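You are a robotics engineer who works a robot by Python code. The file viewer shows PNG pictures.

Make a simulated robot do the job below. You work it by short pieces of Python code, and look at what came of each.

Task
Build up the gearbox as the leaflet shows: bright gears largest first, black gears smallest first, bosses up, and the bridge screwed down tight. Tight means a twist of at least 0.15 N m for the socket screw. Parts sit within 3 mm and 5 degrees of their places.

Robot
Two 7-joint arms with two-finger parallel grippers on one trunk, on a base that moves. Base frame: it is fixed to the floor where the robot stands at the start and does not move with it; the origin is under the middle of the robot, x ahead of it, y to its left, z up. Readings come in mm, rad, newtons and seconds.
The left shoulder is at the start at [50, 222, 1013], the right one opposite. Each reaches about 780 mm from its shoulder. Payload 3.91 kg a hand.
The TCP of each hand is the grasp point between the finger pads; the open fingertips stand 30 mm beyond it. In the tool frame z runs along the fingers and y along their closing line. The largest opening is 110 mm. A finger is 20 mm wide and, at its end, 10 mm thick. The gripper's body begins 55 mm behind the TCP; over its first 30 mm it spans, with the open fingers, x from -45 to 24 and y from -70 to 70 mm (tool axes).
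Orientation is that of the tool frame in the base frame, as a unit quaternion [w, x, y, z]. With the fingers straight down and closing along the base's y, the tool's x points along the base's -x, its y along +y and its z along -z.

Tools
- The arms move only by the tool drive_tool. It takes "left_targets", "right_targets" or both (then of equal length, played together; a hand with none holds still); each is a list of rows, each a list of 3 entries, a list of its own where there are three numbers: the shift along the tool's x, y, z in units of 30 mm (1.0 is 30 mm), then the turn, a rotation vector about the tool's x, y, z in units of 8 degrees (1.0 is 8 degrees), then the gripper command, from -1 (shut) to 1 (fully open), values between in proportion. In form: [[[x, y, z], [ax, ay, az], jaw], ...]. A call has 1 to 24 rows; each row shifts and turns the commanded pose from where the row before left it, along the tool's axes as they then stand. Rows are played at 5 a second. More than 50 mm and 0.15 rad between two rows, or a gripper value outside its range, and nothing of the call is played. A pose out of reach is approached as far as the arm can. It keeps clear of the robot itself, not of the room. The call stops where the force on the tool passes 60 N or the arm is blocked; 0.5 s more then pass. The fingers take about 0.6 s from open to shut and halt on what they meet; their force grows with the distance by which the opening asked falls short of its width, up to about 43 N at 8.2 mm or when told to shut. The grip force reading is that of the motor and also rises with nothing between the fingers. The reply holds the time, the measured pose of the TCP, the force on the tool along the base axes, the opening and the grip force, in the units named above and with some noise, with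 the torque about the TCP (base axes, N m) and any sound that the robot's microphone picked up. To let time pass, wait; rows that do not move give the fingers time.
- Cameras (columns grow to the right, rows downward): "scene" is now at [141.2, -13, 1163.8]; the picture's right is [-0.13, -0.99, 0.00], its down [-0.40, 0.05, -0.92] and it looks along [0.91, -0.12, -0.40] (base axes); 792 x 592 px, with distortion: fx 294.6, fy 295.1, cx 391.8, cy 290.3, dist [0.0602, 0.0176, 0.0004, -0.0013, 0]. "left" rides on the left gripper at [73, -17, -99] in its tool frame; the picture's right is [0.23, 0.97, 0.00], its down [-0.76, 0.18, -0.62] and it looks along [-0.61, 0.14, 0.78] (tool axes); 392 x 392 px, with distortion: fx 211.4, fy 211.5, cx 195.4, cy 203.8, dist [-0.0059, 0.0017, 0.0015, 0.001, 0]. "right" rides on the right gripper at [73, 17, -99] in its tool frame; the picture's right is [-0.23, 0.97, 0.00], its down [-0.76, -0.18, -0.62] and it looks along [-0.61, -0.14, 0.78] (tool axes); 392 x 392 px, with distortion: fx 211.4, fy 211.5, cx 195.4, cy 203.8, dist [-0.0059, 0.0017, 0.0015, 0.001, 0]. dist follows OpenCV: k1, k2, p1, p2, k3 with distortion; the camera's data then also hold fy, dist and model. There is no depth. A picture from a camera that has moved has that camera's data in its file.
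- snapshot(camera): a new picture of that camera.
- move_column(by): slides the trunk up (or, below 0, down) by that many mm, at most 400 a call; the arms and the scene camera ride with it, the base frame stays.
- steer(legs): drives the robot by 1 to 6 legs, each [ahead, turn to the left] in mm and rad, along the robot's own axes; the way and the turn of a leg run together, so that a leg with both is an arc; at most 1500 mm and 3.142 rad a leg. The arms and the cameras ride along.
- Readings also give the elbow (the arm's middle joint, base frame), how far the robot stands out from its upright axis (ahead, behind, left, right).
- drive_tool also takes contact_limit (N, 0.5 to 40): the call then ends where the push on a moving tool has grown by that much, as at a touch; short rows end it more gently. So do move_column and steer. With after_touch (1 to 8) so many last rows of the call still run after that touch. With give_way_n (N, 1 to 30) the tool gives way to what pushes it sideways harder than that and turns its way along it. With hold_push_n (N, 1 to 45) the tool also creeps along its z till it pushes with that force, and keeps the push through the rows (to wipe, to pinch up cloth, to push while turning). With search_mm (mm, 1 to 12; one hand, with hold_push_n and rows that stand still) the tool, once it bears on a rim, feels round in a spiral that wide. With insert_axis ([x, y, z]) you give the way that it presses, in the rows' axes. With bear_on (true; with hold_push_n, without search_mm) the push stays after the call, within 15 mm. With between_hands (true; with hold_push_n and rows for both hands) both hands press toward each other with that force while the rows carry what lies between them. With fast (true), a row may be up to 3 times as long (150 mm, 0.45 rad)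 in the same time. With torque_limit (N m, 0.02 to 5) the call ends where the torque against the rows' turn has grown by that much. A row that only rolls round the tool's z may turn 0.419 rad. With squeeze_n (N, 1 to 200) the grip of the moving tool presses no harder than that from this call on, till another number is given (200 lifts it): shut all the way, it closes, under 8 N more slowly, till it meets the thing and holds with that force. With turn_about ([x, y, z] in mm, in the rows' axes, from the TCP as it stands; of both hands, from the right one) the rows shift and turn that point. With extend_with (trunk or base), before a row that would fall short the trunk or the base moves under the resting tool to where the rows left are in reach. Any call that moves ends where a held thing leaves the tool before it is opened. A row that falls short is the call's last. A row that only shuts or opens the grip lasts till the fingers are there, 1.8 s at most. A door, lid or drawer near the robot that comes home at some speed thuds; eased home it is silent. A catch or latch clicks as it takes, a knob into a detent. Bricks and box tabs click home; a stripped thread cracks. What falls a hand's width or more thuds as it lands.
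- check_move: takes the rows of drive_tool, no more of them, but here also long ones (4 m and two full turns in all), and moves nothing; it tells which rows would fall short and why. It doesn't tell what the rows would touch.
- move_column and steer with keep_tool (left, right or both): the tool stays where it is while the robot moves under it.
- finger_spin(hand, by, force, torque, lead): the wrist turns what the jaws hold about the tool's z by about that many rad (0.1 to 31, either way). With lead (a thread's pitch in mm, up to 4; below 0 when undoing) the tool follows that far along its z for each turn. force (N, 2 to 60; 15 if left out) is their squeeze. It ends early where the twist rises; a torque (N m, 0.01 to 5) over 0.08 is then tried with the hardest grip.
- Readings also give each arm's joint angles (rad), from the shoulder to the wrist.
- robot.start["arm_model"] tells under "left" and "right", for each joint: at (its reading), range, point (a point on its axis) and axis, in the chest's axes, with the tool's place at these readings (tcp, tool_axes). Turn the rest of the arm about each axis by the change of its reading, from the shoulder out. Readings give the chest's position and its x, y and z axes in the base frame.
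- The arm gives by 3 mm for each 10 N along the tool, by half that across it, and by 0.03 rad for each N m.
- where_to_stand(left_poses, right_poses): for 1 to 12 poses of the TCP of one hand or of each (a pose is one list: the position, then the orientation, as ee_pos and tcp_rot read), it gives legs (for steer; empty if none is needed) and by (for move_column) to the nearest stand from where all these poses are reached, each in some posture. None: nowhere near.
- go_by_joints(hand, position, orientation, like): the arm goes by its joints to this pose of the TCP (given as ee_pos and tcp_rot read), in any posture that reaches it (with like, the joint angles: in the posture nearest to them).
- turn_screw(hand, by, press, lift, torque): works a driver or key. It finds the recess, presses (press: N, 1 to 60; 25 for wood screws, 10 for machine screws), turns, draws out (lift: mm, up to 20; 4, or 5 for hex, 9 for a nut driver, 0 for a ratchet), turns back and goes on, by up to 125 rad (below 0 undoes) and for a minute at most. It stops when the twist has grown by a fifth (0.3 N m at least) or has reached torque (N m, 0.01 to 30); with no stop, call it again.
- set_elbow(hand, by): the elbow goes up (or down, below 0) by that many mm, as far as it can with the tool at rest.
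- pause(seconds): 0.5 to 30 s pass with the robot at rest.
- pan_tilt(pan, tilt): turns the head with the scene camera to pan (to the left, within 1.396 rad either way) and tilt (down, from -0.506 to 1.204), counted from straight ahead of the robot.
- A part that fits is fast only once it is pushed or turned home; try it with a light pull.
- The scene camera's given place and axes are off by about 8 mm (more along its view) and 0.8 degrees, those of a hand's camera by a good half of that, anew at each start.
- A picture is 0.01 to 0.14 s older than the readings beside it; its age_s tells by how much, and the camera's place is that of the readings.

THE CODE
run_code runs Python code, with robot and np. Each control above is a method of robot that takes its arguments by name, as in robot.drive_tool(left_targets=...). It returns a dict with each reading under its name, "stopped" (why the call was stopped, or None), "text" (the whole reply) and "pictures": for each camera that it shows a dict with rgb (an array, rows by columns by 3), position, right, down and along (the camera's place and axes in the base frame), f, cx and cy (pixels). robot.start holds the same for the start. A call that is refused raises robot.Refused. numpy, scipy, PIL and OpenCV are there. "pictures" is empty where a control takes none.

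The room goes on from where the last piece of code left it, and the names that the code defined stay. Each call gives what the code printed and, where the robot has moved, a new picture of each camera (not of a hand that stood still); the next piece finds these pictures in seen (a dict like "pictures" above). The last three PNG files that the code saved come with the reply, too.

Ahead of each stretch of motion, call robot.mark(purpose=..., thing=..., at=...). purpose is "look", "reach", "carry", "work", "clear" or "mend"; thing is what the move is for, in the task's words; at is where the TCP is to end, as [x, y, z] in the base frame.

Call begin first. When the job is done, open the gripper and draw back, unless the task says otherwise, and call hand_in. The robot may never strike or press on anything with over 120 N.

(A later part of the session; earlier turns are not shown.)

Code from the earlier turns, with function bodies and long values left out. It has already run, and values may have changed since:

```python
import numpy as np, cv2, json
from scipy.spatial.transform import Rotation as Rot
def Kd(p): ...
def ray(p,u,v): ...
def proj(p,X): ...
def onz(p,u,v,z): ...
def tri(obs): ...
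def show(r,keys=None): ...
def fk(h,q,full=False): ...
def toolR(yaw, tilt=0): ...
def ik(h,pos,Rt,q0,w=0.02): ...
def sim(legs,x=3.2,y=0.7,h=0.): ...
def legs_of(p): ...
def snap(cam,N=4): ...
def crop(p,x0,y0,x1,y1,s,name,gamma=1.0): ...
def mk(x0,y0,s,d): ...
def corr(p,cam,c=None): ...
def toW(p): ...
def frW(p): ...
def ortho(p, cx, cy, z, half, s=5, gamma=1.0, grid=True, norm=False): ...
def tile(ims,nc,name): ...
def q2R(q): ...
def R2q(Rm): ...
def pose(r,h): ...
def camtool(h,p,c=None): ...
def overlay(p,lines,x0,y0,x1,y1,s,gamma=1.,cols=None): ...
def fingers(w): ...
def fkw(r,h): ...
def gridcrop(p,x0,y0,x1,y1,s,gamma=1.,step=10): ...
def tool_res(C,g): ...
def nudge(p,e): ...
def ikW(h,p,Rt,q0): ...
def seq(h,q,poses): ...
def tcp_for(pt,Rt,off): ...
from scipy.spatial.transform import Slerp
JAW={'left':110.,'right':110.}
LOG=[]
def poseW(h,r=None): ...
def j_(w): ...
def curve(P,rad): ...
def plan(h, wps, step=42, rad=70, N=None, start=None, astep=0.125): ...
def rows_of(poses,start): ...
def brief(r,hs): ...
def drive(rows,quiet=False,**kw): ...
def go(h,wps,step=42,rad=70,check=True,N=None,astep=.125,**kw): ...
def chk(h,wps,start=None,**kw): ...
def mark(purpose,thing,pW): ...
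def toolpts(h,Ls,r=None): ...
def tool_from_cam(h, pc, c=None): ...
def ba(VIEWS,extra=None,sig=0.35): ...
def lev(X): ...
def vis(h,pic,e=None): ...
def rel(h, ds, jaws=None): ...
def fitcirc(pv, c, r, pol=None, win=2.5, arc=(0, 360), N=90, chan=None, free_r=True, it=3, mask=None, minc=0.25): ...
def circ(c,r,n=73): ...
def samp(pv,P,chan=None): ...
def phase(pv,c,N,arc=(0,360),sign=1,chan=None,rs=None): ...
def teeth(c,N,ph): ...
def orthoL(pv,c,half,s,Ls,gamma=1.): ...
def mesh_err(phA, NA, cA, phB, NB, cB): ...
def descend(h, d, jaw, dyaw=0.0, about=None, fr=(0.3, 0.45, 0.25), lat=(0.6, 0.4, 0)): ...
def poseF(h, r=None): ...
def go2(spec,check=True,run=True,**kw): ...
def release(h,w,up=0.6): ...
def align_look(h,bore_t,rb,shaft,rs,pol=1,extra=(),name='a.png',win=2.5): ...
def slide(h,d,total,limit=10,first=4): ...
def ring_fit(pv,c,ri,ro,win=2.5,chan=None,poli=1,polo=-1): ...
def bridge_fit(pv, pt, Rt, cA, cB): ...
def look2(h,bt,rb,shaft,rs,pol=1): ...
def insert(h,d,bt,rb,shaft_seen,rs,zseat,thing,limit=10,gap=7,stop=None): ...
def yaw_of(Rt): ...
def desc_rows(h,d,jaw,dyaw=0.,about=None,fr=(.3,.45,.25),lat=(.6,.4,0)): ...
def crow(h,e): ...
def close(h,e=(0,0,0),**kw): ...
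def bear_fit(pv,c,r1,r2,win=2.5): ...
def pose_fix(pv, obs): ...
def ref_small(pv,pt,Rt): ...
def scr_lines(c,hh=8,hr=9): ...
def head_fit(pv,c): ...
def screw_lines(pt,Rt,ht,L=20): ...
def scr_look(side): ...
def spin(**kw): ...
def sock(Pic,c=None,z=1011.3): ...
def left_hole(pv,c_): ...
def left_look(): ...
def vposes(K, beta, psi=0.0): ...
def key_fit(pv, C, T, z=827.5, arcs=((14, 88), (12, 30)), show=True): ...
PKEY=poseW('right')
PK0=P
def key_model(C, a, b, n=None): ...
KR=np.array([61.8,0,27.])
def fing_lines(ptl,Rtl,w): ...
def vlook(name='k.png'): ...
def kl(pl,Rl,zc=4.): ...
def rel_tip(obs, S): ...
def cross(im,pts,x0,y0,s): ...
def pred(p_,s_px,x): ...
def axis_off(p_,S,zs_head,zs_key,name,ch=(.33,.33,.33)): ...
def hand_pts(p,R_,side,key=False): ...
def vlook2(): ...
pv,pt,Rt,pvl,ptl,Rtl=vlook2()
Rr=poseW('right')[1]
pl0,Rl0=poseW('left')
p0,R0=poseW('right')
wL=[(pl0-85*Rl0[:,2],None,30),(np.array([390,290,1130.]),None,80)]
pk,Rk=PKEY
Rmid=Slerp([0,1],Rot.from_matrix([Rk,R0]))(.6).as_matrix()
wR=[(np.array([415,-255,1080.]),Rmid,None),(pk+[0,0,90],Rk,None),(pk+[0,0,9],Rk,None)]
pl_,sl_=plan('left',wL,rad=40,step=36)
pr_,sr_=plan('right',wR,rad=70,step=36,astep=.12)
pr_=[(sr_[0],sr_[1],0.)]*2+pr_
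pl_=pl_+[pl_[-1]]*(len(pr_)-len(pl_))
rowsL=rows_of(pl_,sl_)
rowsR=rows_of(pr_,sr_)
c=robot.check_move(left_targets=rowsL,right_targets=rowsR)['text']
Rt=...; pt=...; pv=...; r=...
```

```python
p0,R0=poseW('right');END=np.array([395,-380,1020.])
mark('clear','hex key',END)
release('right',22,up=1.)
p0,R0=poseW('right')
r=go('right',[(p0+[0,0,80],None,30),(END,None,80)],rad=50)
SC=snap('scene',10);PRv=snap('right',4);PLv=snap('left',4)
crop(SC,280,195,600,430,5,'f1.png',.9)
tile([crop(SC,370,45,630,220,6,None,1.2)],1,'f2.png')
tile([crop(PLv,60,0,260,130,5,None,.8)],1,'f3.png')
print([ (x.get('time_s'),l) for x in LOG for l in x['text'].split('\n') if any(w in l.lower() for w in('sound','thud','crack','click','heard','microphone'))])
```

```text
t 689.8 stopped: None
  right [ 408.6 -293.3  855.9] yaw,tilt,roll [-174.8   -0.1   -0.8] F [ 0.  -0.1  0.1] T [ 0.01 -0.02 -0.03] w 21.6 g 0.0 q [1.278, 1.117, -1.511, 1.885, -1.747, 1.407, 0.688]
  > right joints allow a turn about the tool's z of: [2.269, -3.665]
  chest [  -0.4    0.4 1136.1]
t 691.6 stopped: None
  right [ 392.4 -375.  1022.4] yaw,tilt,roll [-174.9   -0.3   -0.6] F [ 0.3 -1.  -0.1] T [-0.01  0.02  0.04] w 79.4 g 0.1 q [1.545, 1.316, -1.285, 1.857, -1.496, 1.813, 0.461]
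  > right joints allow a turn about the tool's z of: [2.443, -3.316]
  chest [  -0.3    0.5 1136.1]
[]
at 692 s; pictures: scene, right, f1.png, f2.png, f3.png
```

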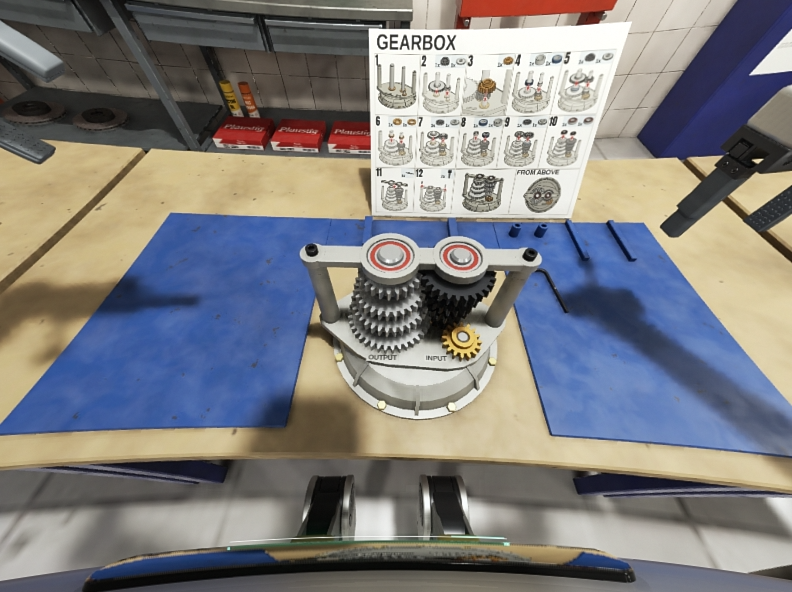

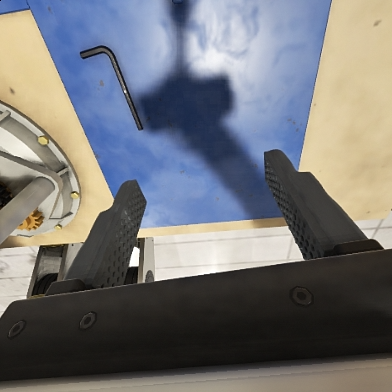

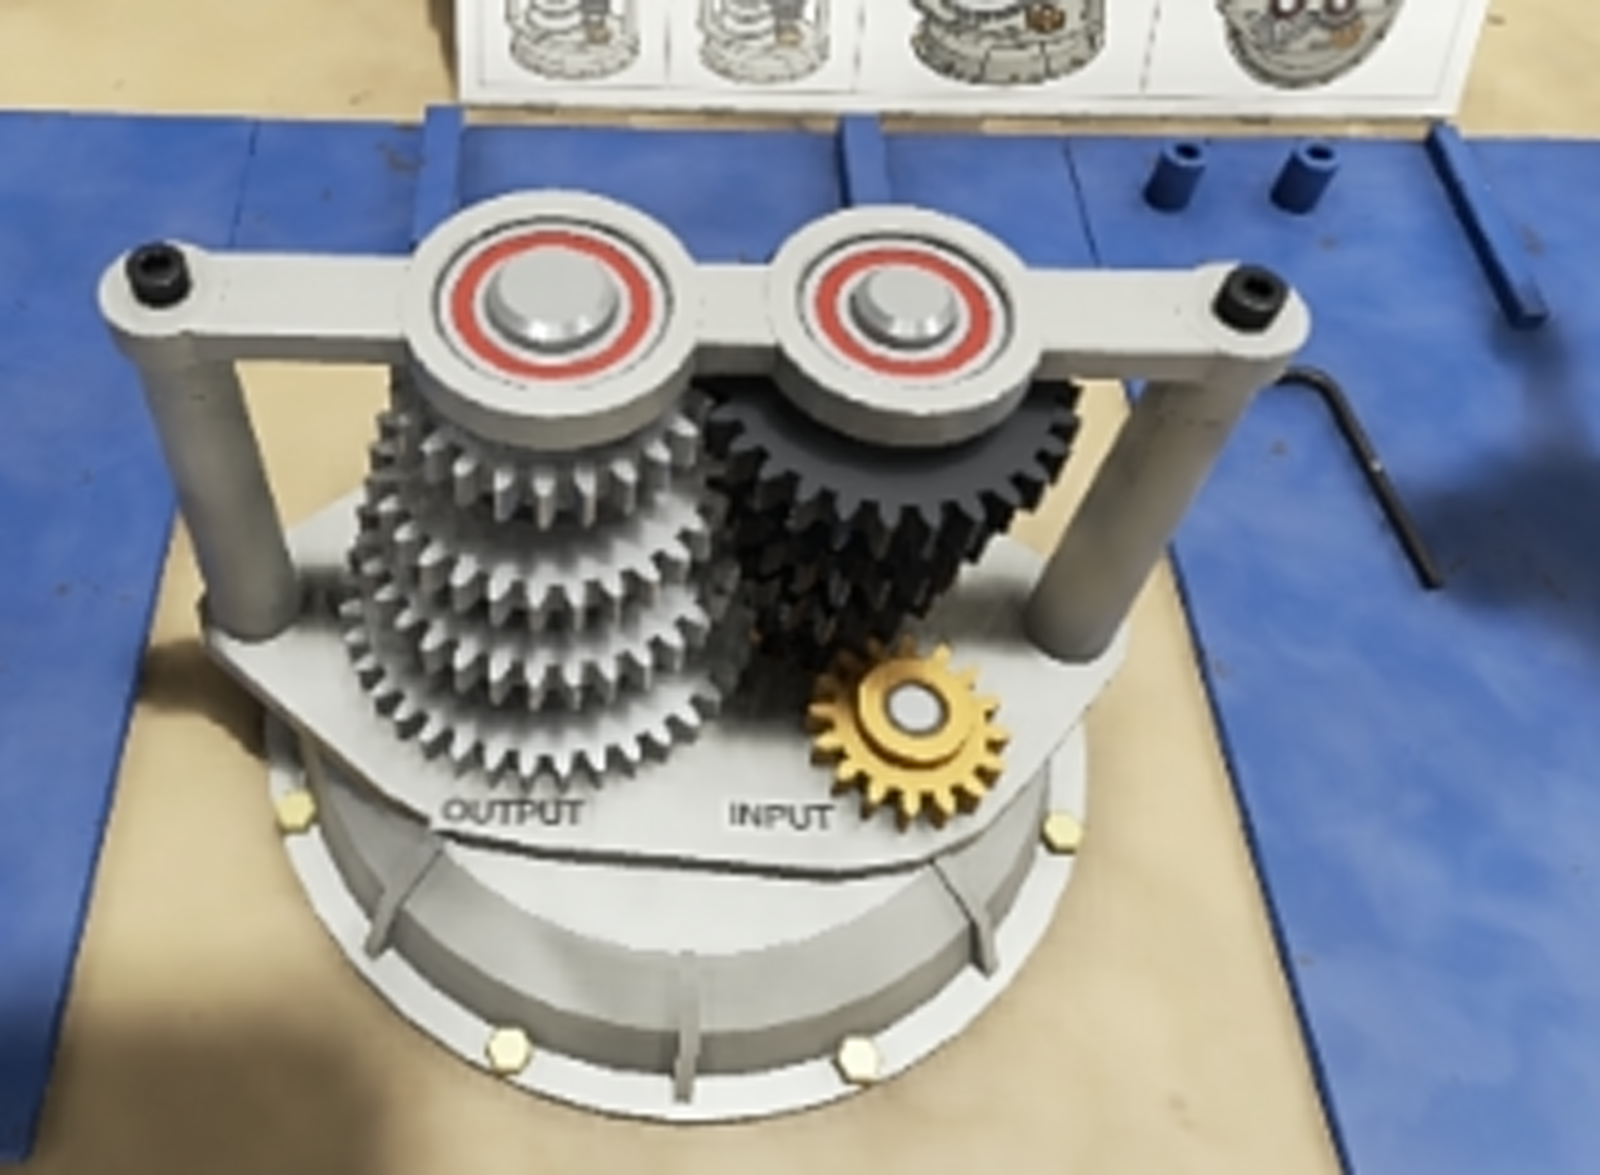

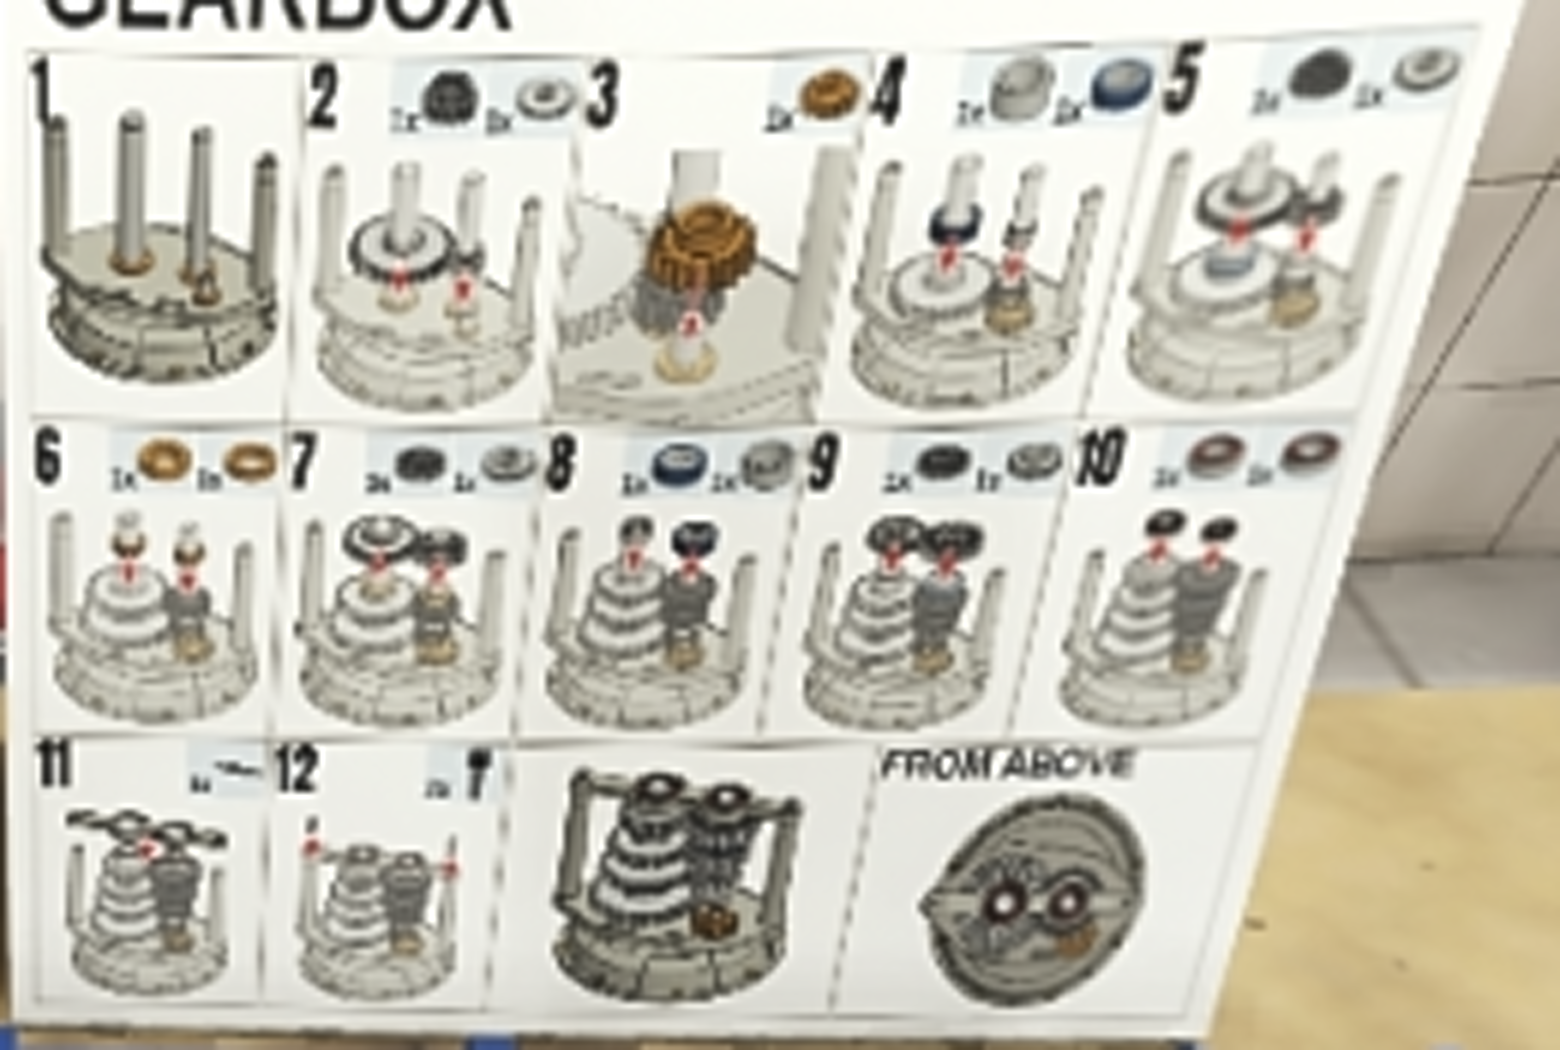

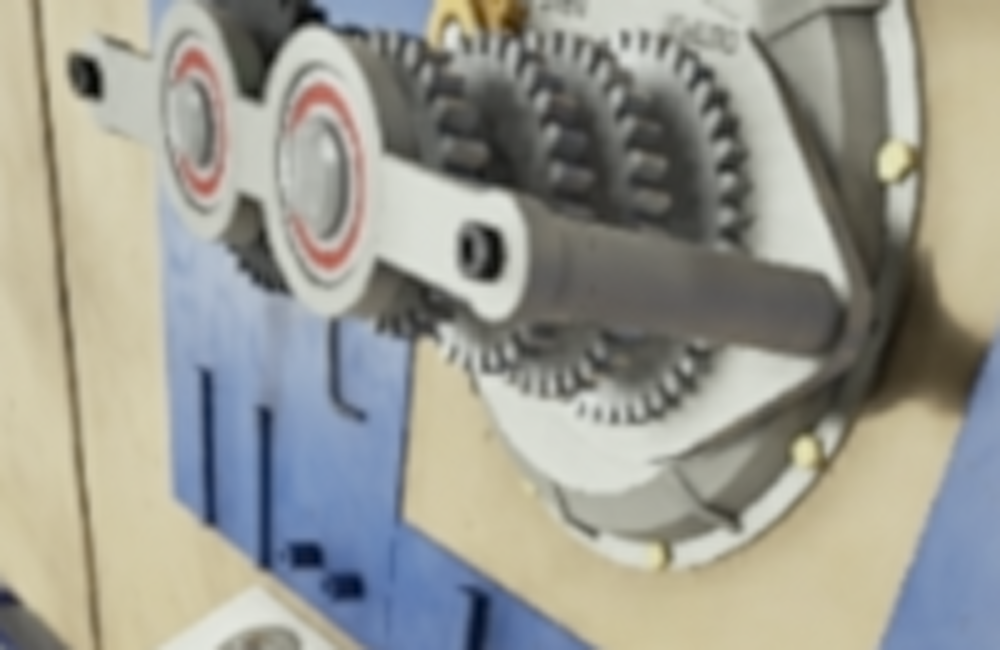

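```python
s_=corr(SC,'scene');ims=[]
for c_,arc,box in(([346,81.2,1003.2],(60,250),(295,232,330,267)),([340.5,-154.2,1003.2],(110,300),(513,236,548,271))):
    lg=fitcirc(s_,c_,14,-1,win=2,arc=(-20,200) if c_[1]>0 else (160,380));print(lg)
    c0=lg[0]-[.5,0,0]
    ims.append(overlay(s_,[circ(c0,6.5),circ(c0+[0,0,8],6.5),circ(lg[0],14)],*box,22,.7))
tile(ims,2,'f4.png')
print(JAW,poseW('left')[0],poseW('right')[0])
```

```text
(array([ 346.58666462,   80.67076658, 1003.2       ]), np.float64(14.507381213699059), 0.10542734540036491, 47)
(array([ 340.91313   , -154.59346257, 1003.2       ]), np.float64(13.789108668031067), 0.10534878594292252, 42)
{'left': 80.0, 'right': 80.0} [ 390.5741997   293.11863558 1129.3       ] [ 392.40012659 -374.98941405 1022.4       ]
at 692 s; pictures: f4.png
```

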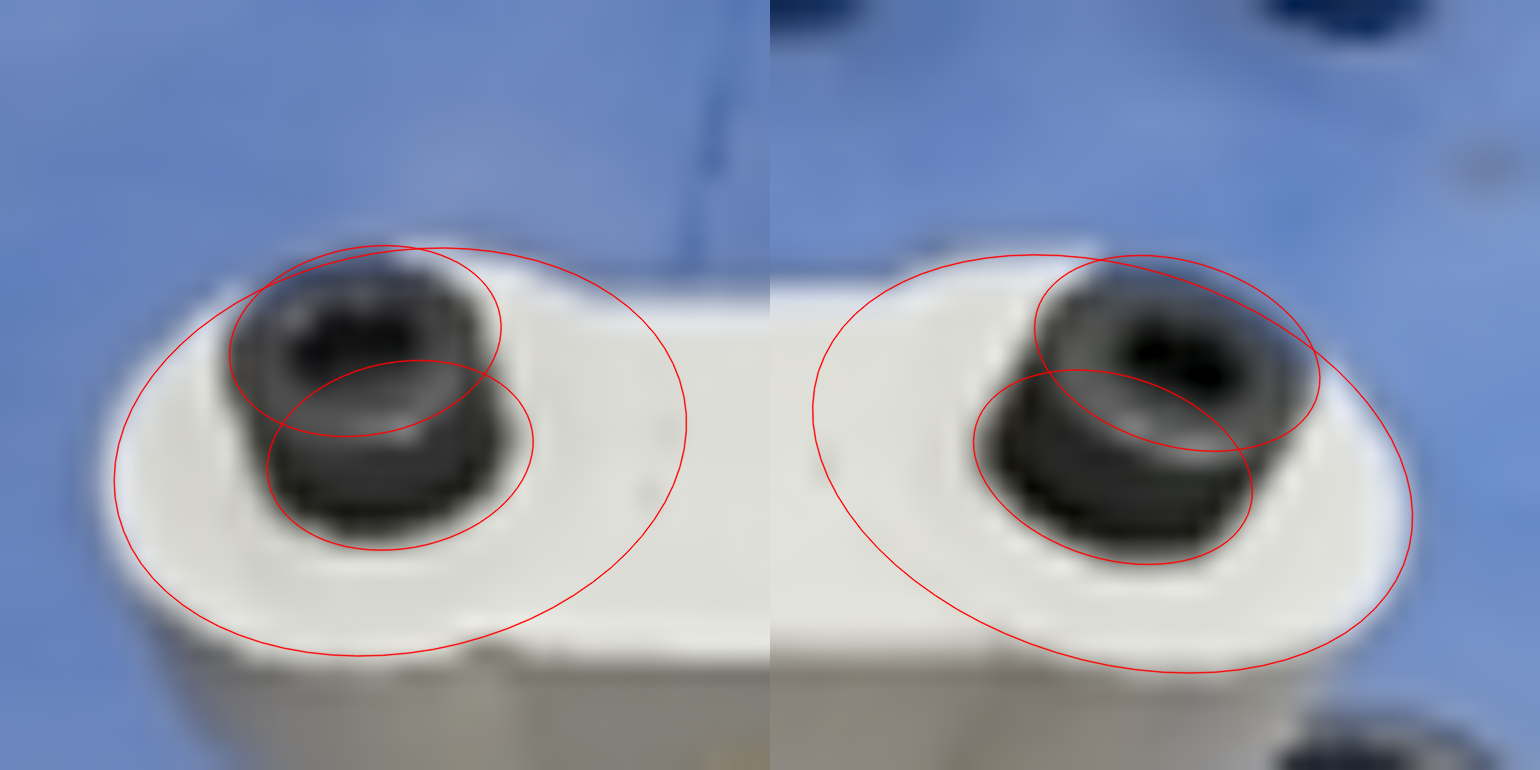

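Request:
hand_in()

```text
Handed in.
```

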